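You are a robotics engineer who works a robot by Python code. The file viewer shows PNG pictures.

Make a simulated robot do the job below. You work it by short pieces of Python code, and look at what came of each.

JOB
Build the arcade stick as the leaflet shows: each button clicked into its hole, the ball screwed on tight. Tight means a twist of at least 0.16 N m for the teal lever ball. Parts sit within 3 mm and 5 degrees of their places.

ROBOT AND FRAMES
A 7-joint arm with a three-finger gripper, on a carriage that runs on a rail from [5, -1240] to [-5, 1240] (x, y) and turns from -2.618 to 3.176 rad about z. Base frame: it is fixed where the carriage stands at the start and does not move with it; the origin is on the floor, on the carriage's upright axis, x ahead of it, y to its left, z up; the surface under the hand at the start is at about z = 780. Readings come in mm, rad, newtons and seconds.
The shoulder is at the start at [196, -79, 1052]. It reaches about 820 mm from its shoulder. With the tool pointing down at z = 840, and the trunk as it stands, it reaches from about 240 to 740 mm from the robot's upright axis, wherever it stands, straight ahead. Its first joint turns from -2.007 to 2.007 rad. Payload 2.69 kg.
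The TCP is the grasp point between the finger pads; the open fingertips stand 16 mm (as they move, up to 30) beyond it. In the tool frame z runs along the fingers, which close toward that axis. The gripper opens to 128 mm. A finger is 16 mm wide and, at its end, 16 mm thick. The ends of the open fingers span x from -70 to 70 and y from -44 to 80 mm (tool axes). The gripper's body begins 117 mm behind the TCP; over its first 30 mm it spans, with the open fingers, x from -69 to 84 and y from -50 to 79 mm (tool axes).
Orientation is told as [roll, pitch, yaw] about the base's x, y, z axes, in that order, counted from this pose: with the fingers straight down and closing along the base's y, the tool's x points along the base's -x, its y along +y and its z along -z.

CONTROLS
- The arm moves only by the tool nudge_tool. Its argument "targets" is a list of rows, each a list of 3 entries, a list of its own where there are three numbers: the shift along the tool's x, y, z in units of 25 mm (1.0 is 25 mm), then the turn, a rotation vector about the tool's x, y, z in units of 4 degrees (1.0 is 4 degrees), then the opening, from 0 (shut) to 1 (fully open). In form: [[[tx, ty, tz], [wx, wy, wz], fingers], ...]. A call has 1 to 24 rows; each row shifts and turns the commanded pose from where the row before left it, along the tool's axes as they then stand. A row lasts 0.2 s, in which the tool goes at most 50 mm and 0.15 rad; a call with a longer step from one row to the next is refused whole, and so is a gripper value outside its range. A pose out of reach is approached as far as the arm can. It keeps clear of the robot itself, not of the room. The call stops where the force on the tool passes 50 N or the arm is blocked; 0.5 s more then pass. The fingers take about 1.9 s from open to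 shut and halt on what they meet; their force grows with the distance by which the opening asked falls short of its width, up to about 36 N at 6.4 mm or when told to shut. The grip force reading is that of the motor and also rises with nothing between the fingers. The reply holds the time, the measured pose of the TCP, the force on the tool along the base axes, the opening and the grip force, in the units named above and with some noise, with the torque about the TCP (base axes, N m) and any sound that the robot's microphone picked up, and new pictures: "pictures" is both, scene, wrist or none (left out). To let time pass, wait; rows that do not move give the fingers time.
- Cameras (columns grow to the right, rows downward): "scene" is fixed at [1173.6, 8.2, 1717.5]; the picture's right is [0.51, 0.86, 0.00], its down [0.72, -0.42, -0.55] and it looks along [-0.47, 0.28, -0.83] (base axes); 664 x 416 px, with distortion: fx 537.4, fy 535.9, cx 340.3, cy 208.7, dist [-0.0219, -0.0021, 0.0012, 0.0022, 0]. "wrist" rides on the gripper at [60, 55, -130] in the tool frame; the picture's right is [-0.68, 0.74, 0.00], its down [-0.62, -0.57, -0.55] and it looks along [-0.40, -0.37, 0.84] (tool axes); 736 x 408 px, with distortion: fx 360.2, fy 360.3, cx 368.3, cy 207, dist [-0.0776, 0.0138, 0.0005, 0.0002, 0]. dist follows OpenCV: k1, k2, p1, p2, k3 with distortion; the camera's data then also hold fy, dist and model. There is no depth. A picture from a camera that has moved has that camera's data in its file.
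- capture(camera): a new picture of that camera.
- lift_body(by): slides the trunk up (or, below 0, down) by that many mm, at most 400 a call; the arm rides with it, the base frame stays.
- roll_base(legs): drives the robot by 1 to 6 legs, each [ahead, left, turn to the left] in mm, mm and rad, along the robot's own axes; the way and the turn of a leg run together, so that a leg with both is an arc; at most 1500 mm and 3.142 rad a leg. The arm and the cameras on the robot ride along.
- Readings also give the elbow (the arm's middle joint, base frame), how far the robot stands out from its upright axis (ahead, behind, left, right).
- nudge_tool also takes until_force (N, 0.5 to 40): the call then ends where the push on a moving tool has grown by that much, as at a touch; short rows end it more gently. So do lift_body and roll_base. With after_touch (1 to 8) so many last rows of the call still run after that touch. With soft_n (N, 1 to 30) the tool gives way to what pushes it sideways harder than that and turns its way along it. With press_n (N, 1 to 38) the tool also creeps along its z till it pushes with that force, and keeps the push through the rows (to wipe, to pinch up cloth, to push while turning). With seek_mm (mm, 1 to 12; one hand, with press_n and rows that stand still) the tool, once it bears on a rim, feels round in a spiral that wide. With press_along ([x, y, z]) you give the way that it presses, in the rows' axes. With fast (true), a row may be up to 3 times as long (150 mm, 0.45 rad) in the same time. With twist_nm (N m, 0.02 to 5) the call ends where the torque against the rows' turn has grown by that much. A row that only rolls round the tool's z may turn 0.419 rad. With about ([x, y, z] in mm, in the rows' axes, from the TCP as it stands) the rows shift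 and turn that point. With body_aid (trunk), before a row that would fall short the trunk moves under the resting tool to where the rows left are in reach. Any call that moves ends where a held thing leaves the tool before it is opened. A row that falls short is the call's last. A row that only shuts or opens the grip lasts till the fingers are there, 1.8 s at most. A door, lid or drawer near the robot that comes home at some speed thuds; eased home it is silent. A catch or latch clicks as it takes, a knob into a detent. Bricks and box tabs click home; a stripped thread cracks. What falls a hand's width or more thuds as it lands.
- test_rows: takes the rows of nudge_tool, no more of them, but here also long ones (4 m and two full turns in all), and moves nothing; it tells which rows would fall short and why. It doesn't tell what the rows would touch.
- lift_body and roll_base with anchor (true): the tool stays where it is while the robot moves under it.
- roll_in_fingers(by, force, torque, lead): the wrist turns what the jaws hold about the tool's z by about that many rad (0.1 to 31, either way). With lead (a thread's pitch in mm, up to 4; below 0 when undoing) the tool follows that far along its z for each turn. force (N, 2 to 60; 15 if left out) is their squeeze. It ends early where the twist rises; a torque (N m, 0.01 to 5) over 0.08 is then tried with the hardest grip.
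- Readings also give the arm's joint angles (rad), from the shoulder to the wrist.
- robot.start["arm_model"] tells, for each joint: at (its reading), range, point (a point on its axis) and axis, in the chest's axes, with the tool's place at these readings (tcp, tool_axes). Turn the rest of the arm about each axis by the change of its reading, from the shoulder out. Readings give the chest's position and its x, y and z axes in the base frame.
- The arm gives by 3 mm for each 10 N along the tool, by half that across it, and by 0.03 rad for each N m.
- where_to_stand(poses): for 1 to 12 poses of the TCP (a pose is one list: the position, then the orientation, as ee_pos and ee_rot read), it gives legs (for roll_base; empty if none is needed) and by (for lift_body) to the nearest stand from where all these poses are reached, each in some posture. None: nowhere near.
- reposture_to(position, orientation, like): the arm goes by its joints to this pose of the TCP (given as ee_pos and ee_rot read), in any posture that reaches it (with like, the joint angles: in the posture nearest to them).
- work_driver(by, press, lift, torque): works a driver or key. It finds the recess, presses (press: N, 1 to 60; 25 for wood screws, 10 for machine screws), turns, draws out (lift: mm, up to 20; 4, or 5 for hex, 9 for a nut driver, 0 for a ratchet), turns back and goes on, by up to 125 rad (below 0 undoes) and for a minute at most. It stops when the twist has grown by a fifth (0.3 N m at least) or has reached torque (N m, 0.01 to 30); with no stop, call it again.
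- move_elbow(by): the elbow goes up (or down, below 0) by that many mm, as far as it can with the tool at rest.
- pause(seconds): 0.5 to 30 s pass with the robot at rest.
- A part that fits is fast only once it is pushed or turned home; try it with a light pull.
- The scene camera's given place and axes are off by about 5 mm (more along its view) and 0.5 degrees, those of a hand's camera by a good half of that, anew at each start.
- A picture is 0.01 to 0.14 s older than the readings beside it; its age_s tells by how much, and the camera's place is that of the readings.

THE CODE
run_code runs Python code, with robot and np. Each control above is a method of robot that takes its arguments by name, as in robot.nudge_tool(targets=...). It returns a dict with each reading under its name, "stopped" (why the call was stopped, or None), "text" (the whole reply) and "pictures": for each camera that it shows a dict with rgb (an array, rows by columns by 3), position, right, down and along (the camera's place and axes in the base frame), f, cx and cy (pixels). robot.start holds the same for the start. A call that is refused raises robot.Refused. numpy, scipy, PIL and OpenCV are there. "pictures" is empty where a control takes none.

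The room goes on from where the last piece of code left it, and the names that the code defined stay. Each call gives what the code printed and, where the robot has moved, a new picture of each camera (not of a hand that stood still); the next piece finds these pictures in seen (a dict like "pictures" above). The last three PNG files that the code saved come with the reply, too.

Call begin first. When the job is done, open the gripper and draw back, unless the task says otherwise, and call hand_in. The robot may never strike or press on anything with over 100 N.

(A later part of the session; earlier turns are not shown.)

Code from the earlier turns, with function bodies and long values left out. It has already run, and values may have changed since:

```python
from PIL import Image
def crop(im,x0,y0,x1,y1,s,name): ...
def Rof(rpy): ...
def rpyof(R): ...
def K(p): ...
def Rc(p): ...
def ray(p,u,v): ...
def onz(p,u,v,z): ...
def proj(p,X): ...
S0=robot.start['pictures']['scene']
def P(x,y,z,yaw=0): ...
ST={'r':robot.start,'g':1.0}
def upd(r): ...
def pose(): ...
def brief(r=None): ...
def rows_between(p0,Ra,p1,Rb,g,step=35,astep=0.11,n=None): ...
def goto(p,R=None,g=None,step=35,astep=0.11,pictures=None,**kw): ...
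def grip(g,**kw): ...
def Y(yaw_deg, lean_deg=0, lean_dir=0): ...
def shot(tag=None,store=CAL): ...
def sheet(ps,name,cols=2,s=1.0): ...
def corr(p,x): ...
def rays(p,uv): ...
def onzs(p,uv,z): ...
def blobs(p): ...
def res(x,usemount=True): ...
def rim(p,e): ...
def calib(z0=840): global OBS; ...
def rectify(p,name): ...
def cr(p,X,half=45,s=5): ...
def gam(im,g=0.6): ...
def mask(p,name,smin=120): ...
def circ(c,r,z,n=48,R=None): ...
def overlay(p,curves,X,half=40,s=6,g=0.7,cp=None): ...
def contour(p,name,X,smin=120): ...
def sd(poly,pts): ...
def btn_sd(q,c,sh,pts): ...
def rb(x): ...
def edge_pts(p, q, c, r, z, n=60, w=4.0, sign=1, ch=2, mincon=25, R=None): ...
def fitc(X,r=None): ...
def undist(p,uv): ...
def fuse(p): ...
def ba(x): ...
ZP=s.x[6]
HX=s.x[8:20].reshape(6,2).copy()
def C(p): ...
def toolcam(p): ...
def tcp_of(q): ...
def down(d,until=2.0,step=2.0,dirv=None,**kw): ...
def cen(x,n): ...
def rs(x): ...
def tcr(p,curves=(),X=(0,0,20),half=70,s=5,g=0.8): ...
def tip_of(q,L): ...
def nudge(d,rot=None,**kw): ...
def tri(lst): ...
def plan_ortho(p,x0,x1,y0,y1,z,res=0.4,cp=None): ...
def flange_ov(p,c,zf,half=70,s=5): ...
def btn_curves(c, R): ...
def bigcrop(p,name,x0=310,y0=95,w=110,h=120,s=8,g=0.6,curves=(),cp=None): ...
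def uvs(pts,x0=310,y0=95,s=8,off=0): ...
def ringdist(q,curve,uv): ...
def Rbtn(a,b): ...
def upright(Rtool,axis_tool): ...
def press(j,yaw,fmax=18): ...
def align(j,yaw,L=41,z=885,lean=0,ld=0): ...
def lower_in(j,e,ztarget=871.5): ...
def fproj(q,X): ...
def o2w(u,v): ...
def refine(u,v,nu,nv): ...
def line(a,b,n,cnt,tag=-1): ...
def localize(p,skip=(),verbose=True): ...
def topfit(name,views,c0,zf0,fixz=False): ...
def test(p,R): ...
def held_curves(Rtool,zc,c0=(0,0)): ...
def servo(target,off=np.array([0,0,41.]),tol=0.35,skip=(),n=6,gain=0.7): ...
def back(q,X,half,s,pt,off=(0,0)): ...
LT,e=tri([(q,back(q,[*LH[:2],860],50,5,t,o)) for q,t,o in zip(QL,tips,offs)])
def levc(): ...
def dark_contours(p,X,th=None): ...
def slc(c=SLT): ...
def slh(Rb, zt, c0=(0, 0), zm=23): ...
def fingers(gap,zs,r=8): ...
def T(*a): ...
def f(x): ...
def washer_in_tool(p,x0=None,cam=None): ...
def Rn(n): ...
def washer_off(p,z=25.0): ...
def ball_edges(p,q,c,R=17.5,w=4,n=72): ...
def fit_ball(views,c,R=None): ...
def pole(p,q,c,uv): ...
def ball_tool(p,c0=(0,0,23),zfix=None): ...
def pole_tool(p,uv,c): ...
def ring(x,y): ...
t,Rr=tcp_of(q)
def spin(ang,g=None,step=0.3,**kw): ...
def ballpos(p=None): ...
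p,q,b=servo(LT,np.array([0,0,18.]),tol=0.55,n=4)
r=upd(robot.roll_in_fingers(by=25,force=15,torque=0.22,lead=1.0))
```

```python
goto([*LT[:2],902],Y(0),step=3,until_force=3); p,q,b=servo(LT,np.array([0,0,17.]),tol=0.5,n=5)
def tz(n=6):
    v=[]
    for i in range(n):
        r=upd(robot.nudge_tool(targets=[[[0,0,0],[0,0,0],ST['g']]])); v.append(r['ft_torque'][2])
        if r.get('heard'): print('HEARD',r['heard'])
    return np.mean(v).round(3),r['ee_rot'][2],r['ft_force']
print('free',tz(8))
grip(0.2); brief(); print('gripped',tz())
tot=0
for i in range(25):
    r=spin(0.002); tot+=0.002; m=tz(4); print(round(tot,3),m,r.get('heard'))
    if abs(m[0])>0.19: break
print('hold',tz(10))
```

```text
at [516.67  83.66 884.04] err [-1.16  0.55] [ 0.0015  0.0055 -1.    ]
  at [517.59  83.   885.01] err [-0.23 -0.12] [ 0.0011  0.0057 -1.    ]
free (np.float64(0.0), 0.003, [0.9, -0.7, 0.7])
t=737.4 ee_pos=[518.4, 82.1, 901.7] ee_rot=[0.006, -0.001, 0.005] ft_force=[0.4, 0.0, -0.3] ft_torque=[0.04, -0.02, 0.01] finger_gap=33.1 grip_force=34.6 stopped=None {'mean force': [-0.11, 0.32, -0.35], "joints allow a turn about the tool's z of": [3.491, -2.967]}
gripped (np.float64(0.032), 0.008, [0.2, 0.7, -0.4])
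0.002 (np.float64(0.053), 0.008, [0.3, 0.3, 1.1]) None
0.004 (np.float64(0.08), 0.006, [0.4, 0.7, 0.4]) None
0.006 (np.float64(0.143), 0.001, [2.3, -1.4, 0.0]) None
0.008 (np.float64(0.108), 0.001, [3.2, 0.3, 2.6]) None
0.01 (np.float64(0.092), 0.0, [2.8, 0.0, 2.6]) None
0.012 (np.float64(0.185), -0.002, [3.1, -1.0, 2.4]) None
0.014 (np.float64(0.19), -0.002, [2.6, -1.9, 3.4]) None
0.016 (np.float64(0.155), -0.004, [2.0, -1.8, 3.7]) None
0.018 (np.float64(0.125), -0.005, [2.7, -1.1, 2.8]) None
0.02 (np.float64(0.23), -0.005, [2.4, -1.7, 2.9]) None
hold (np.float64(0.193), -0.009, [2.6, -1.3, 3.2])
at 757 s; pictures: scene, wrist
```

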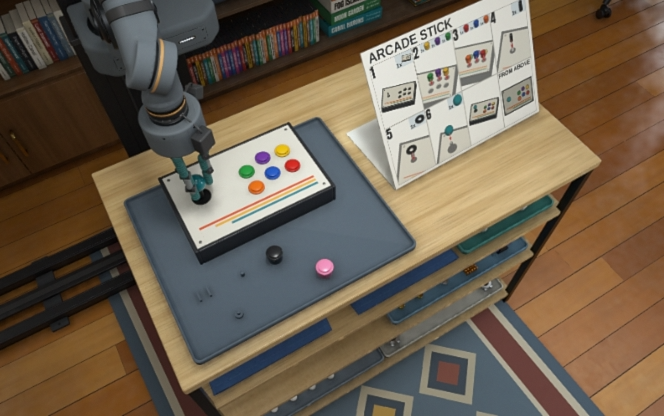

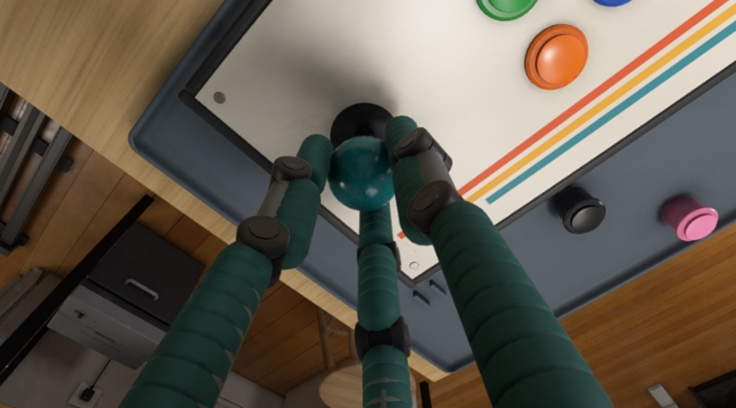

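```python
for i in range(12):
    r=spin(0.002); tot+=0.002; m=tz(8); print(round(tot,3),m,r.get('heard'))
    if abs(m[0])>0.215: break
print('hold',tz(10))
grip(0.38); brief(); print(ballpos())
```

```text
0.022 (np.float64(0.104), -0.01, [2.6, 1.4, 3.7]) None
0.024 (np.float64(0.184), -0.015, [1.1, -0.5, 3.3]) None
0.026 (np.float64(0.114), -0.017, [1.3, -1.2, 3.7]) None
0.028 (np.float64(0.051), -0.018, [1.4, -0.1, 2.8]) None
0.03 (np.float64(-0.001), -0.02, [0.3, -0.4, 2.9]) None
0.032 (np.float64(-0.024), -0.02, [1.2, 0.4, 5.4]) None
0.034 (np.float64(0.188), -0.024, [0.7, -0.3, 3.6]) None
0.036 (np.float64(0.121), -0.028, [1.2, -0.7, 4.3]) None
0.038 (np.float64(0.05), -0.03, [-0.1, 0.0, 4.1]) None
0.04 (np.float64(0.156), -0.033, [2.0, 0.2, 4.0]) None
0.042 (np.float64(0.081), -0.034, [1.7, -1.0, 3.1]) None
0.044 (np.float64(0.016), -0.037, [1.5, -0.7, 2.9]) None
hold (np.float64(-0.065), -0.039, [0.4, -0.3, 4.1])
t=794.4 ee_pos=[518.0, 82.4, 901.7] ee_rot=[0.005, 0.005, -0.039] ft_force=[-1.2, -0.4, 0.8] ft_torque=[0.03, 0.01, 0.0] finger_gap=48.4 grip_force=0.1 stopped=None {'mean force': [0.27, -0.2, -0.06], "joints allow a turn about the tool's z of": [3.491, -2.967]}
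(array([517.73,  83.02, 884.52]), array([517.75,  83.19, 902.04]), array([-0.0041,  0.005 , -1.    ]))
at 795 s; pictures: scene, wrist
```

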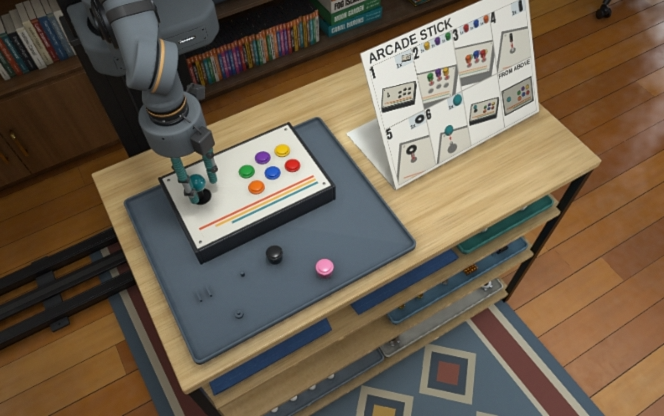

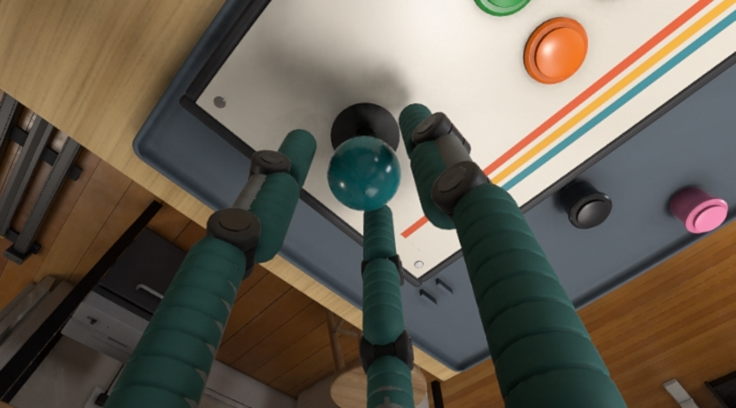

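```python
grip(0.2); brief(); print('gripped',tz(3))
tot=0; hist=[]
for i in range(14):
    r=spin(0.004); tot+=0.004; v=r['ft_torque'][2]; hist.append(v); print(round(tot,3),v,r['ee_rot'][2],r['finger_gap'],r.get('heard'))
    if v>0.25 or (len(hist)>1 and min(hist[-2:])>0.215): break
print('hold',tz(3))
r=grip(0.38); brief(); print(ballpos())
```

```text
t=795.9 ee_pos=[518.2, 82.4, 901.7] ee_rot=[0.006, 0.005, -0.037] ft_force=[0.0, 0.4, -0.6] ft_torque=[0.01, 0.02, 0.06] finger_gap=32.7 grip_force=34.2 stopped=None {'mean force': [0.06, 0.13, 0.05], "joints allow a turn about the tool's z of": [3.491, -2.967]}
gripped (np.float64(0.037), -0.037, [0.0, -1.1, 0.2])
0.004 0.03 -0.037 32.7 None
0.008 0.24 -0.041 32.7 None
0.012 0.21 -0.041 32.7 None
0.016 0.3 -0.047 32.7 None
hold (np.float64(0.263), -0.048, [-0.8, -0.4, 2.6])
t=800.1 ee_pos=[517.8, 82.6, 900.4] ee_rot=[0.001, -0.004, -0.055] ft_force=[0.2, 0.0, 0.4] ft_torque=[-0.01, 0.0, 0.0] finger_gap=49.0 grip_force=0.3 stopped=None {'mean force': [0.48, -0.22, 0.89], "joints allow a turn about the tool's z of": [3.491, -2.967]}
(array([517.73,  83.03, 884.32]), array([517.49,  83.31, 901.07]), array([ 0.0038, -0.0007, -1.    ]))
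at 800 s; pictures: scene, wrist
```

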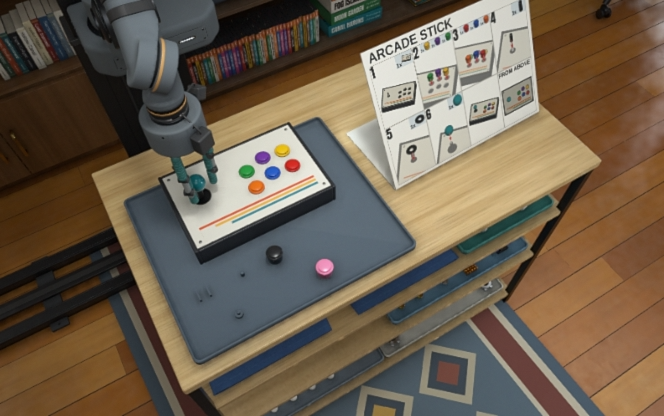

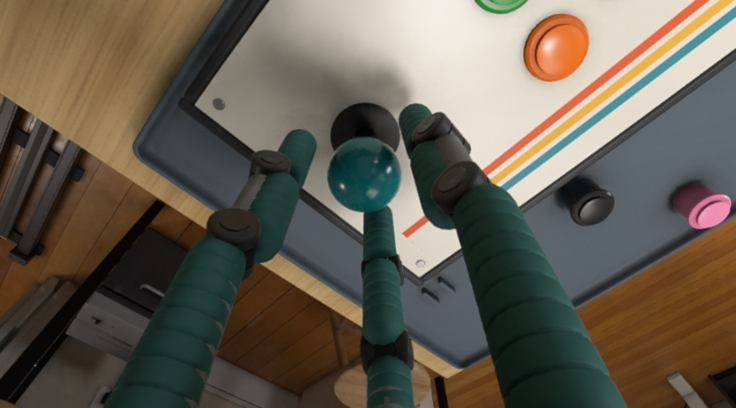

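```python
r=down(50,4,5,dirv=[0,0,1]); goto([520,110,975],Y(42),g=1.0); goto([520,175,965],Y(42))
pf1=shot('final',None); q,_=localize(pf1)
cur=[circ(HX[j],16.6,ZP+1.5) for j in range(6)]
ima=bigcrop(pf1,None,0,0,736,408,2,0.9,cur,q)
goto([520,235,935],Y(-28)); pf2=shot('final',None); q2,_=localize(pf2)
imb=overlay(pf2,[],[*LT[:2],865],51,8,0.6,cp=q2)
Image.fromarray(ima).save('a.png'); Image.fromarray(imb).save('b.png')
goto([500,120,1030],Y(0)); r=upd(robot.roll_base(legs=[[0,-200,0]])); brief()
S1=robot.capture(camera='scene')['pictures']['scene']
sheet([np.array(Image.fromarray(s['rgb']).crop((110,0,560,380)).resize((900,760),Image.BICUBIC)) for s in (S0,S1)],'c.png')
```

```text
edges 361 mad px 0.1 corr [ 0.251   0.9885 -0.427  -0.0007  0.0004  0.0023]
edges 321 mad px 0.09 corr [ 0.5629 -0.5856 -0.3015  0.0011 -0.0003  0.001 ]
t=812.6 ee_pos=[499.9, -86.2, 1027.7] ee_rot=[0.008, 0.001, -0.004] ft_force=[0.5, -0.2, 0.3] ft_torque=[0.02, 0.01, 0.0] finger_gap=128.0 grip_force=0.0 stopped=None
at 813 s; pictures: scene, wrist, a.png, b.png, c.png
```

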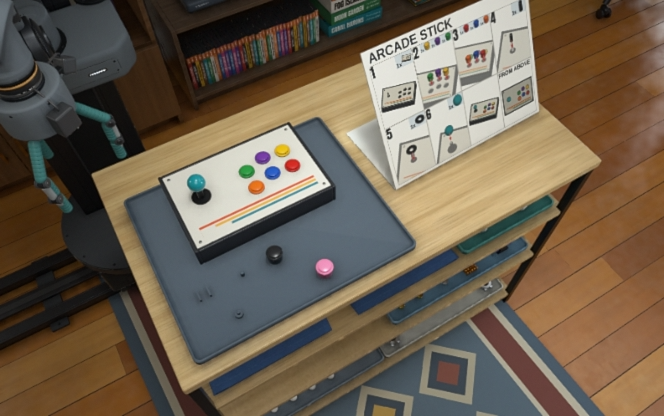

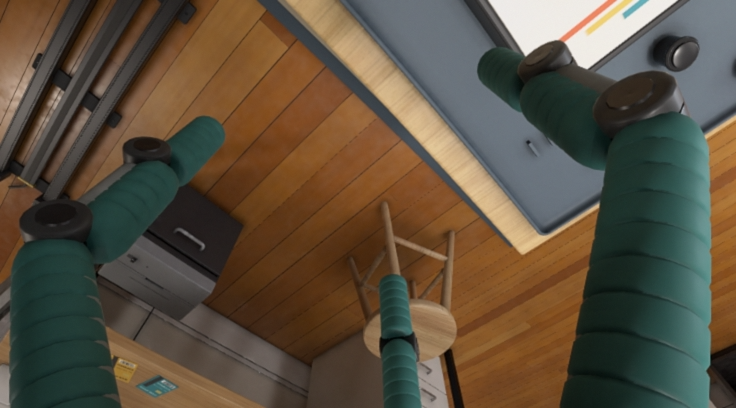

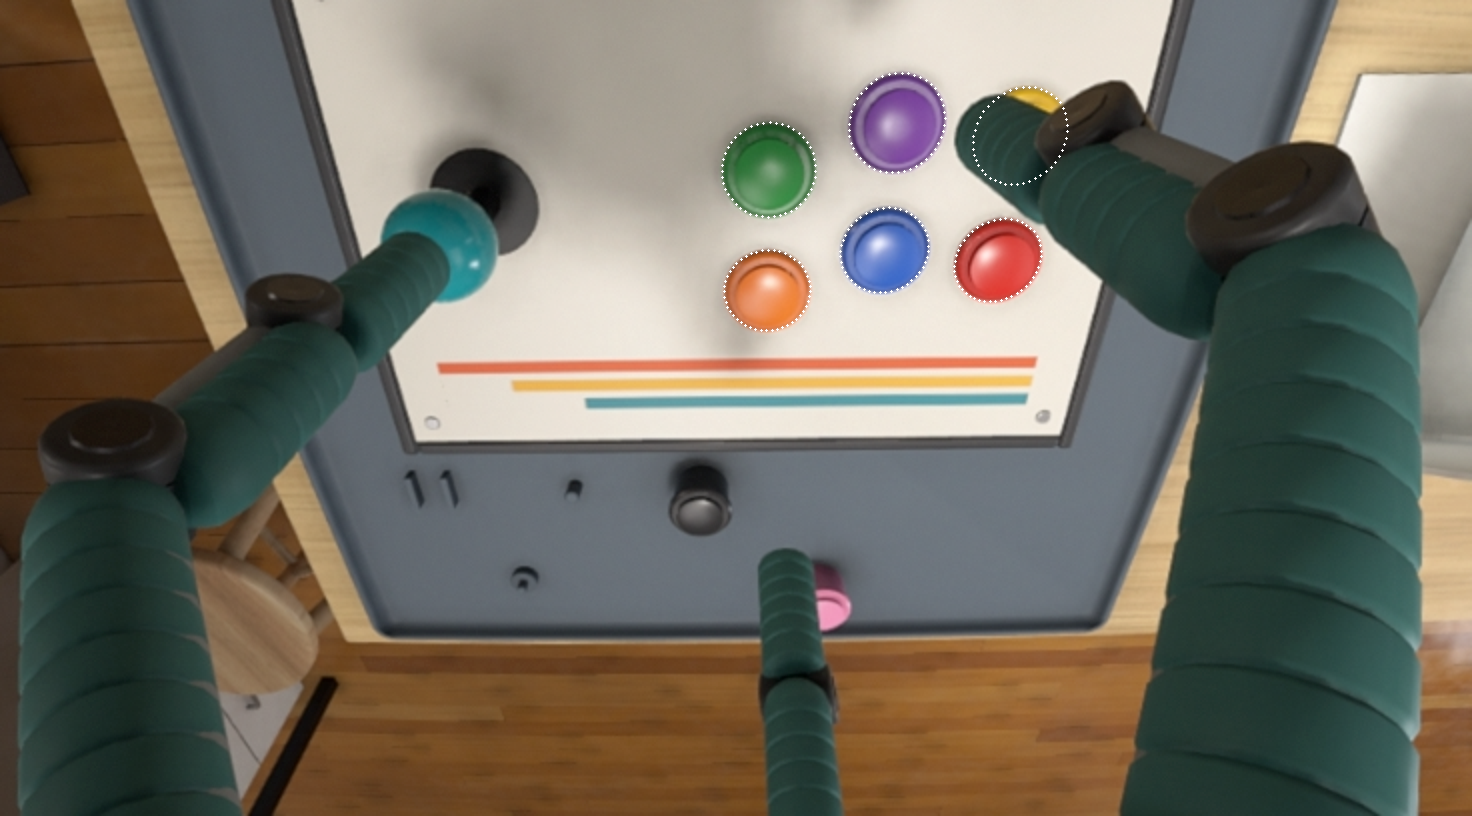

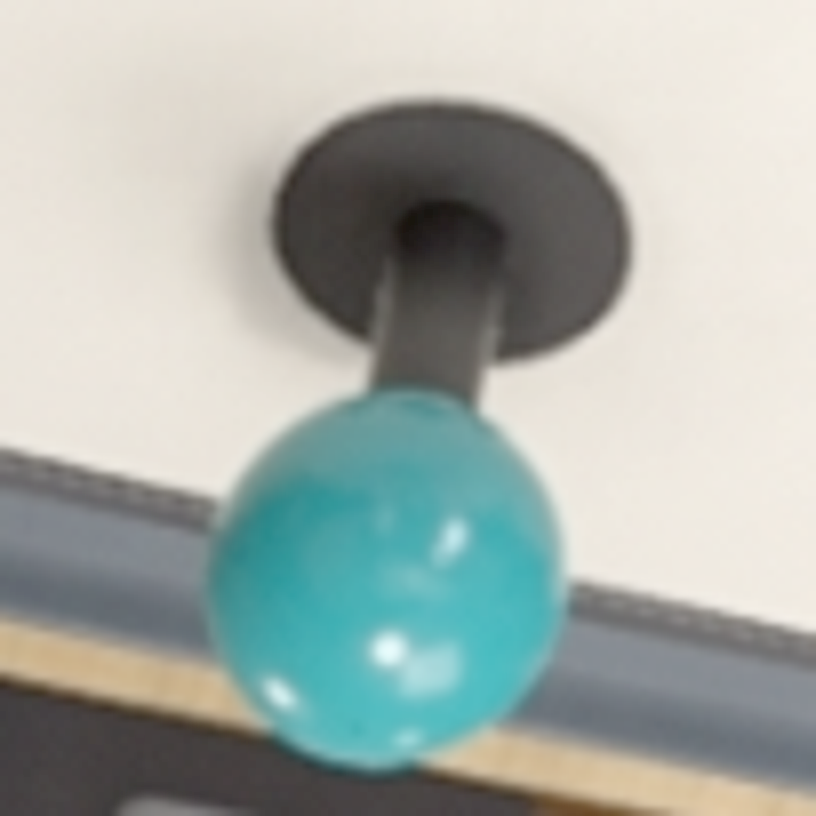

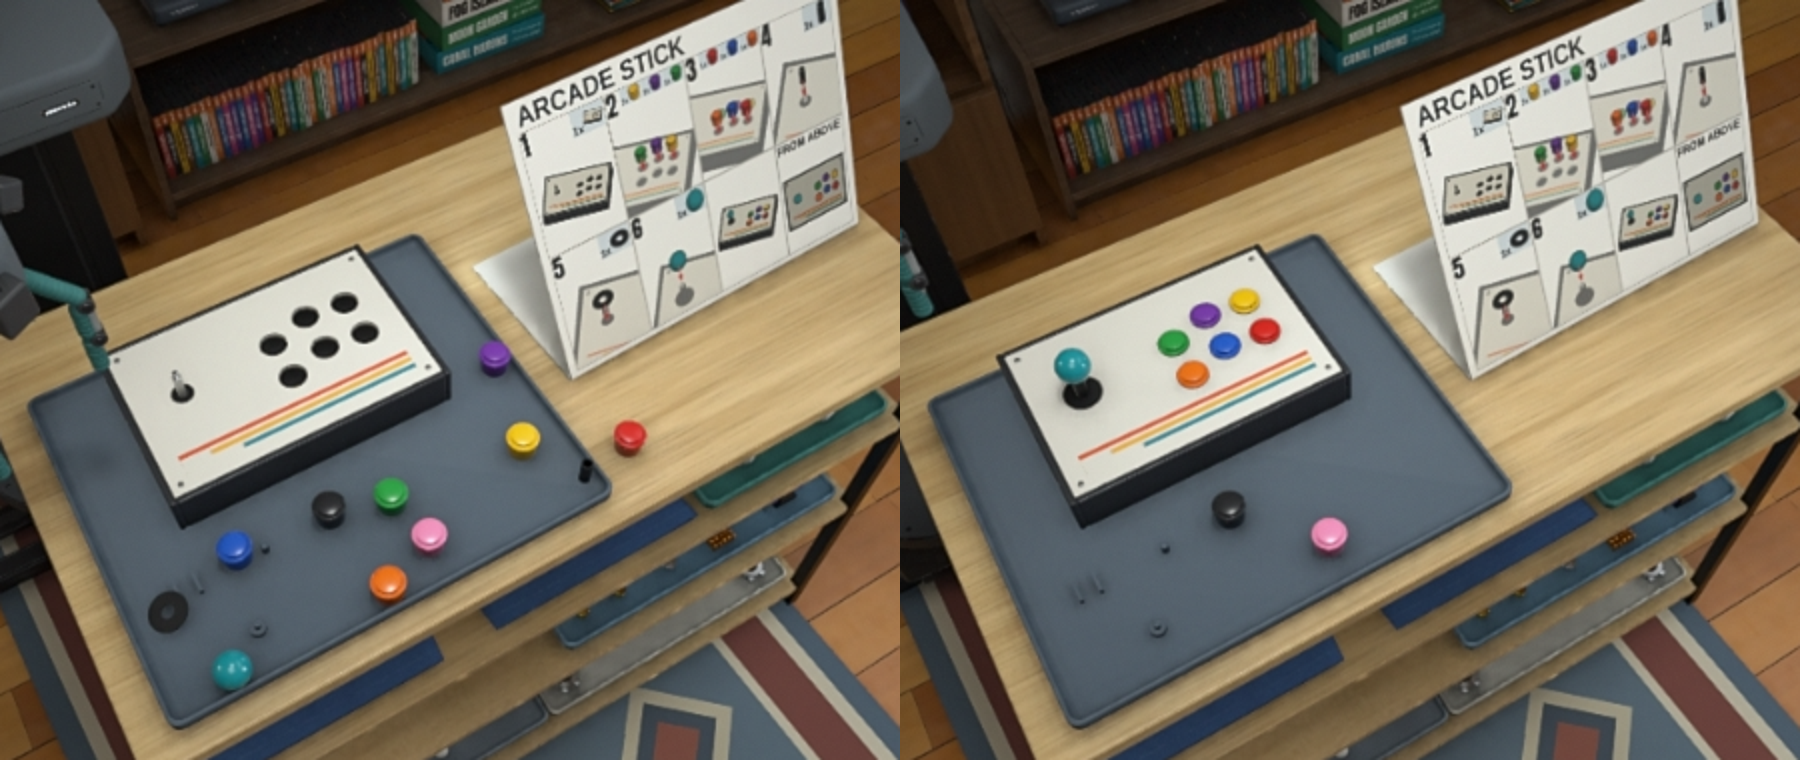

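Request:
hand_in()

```text
Handed in.
```

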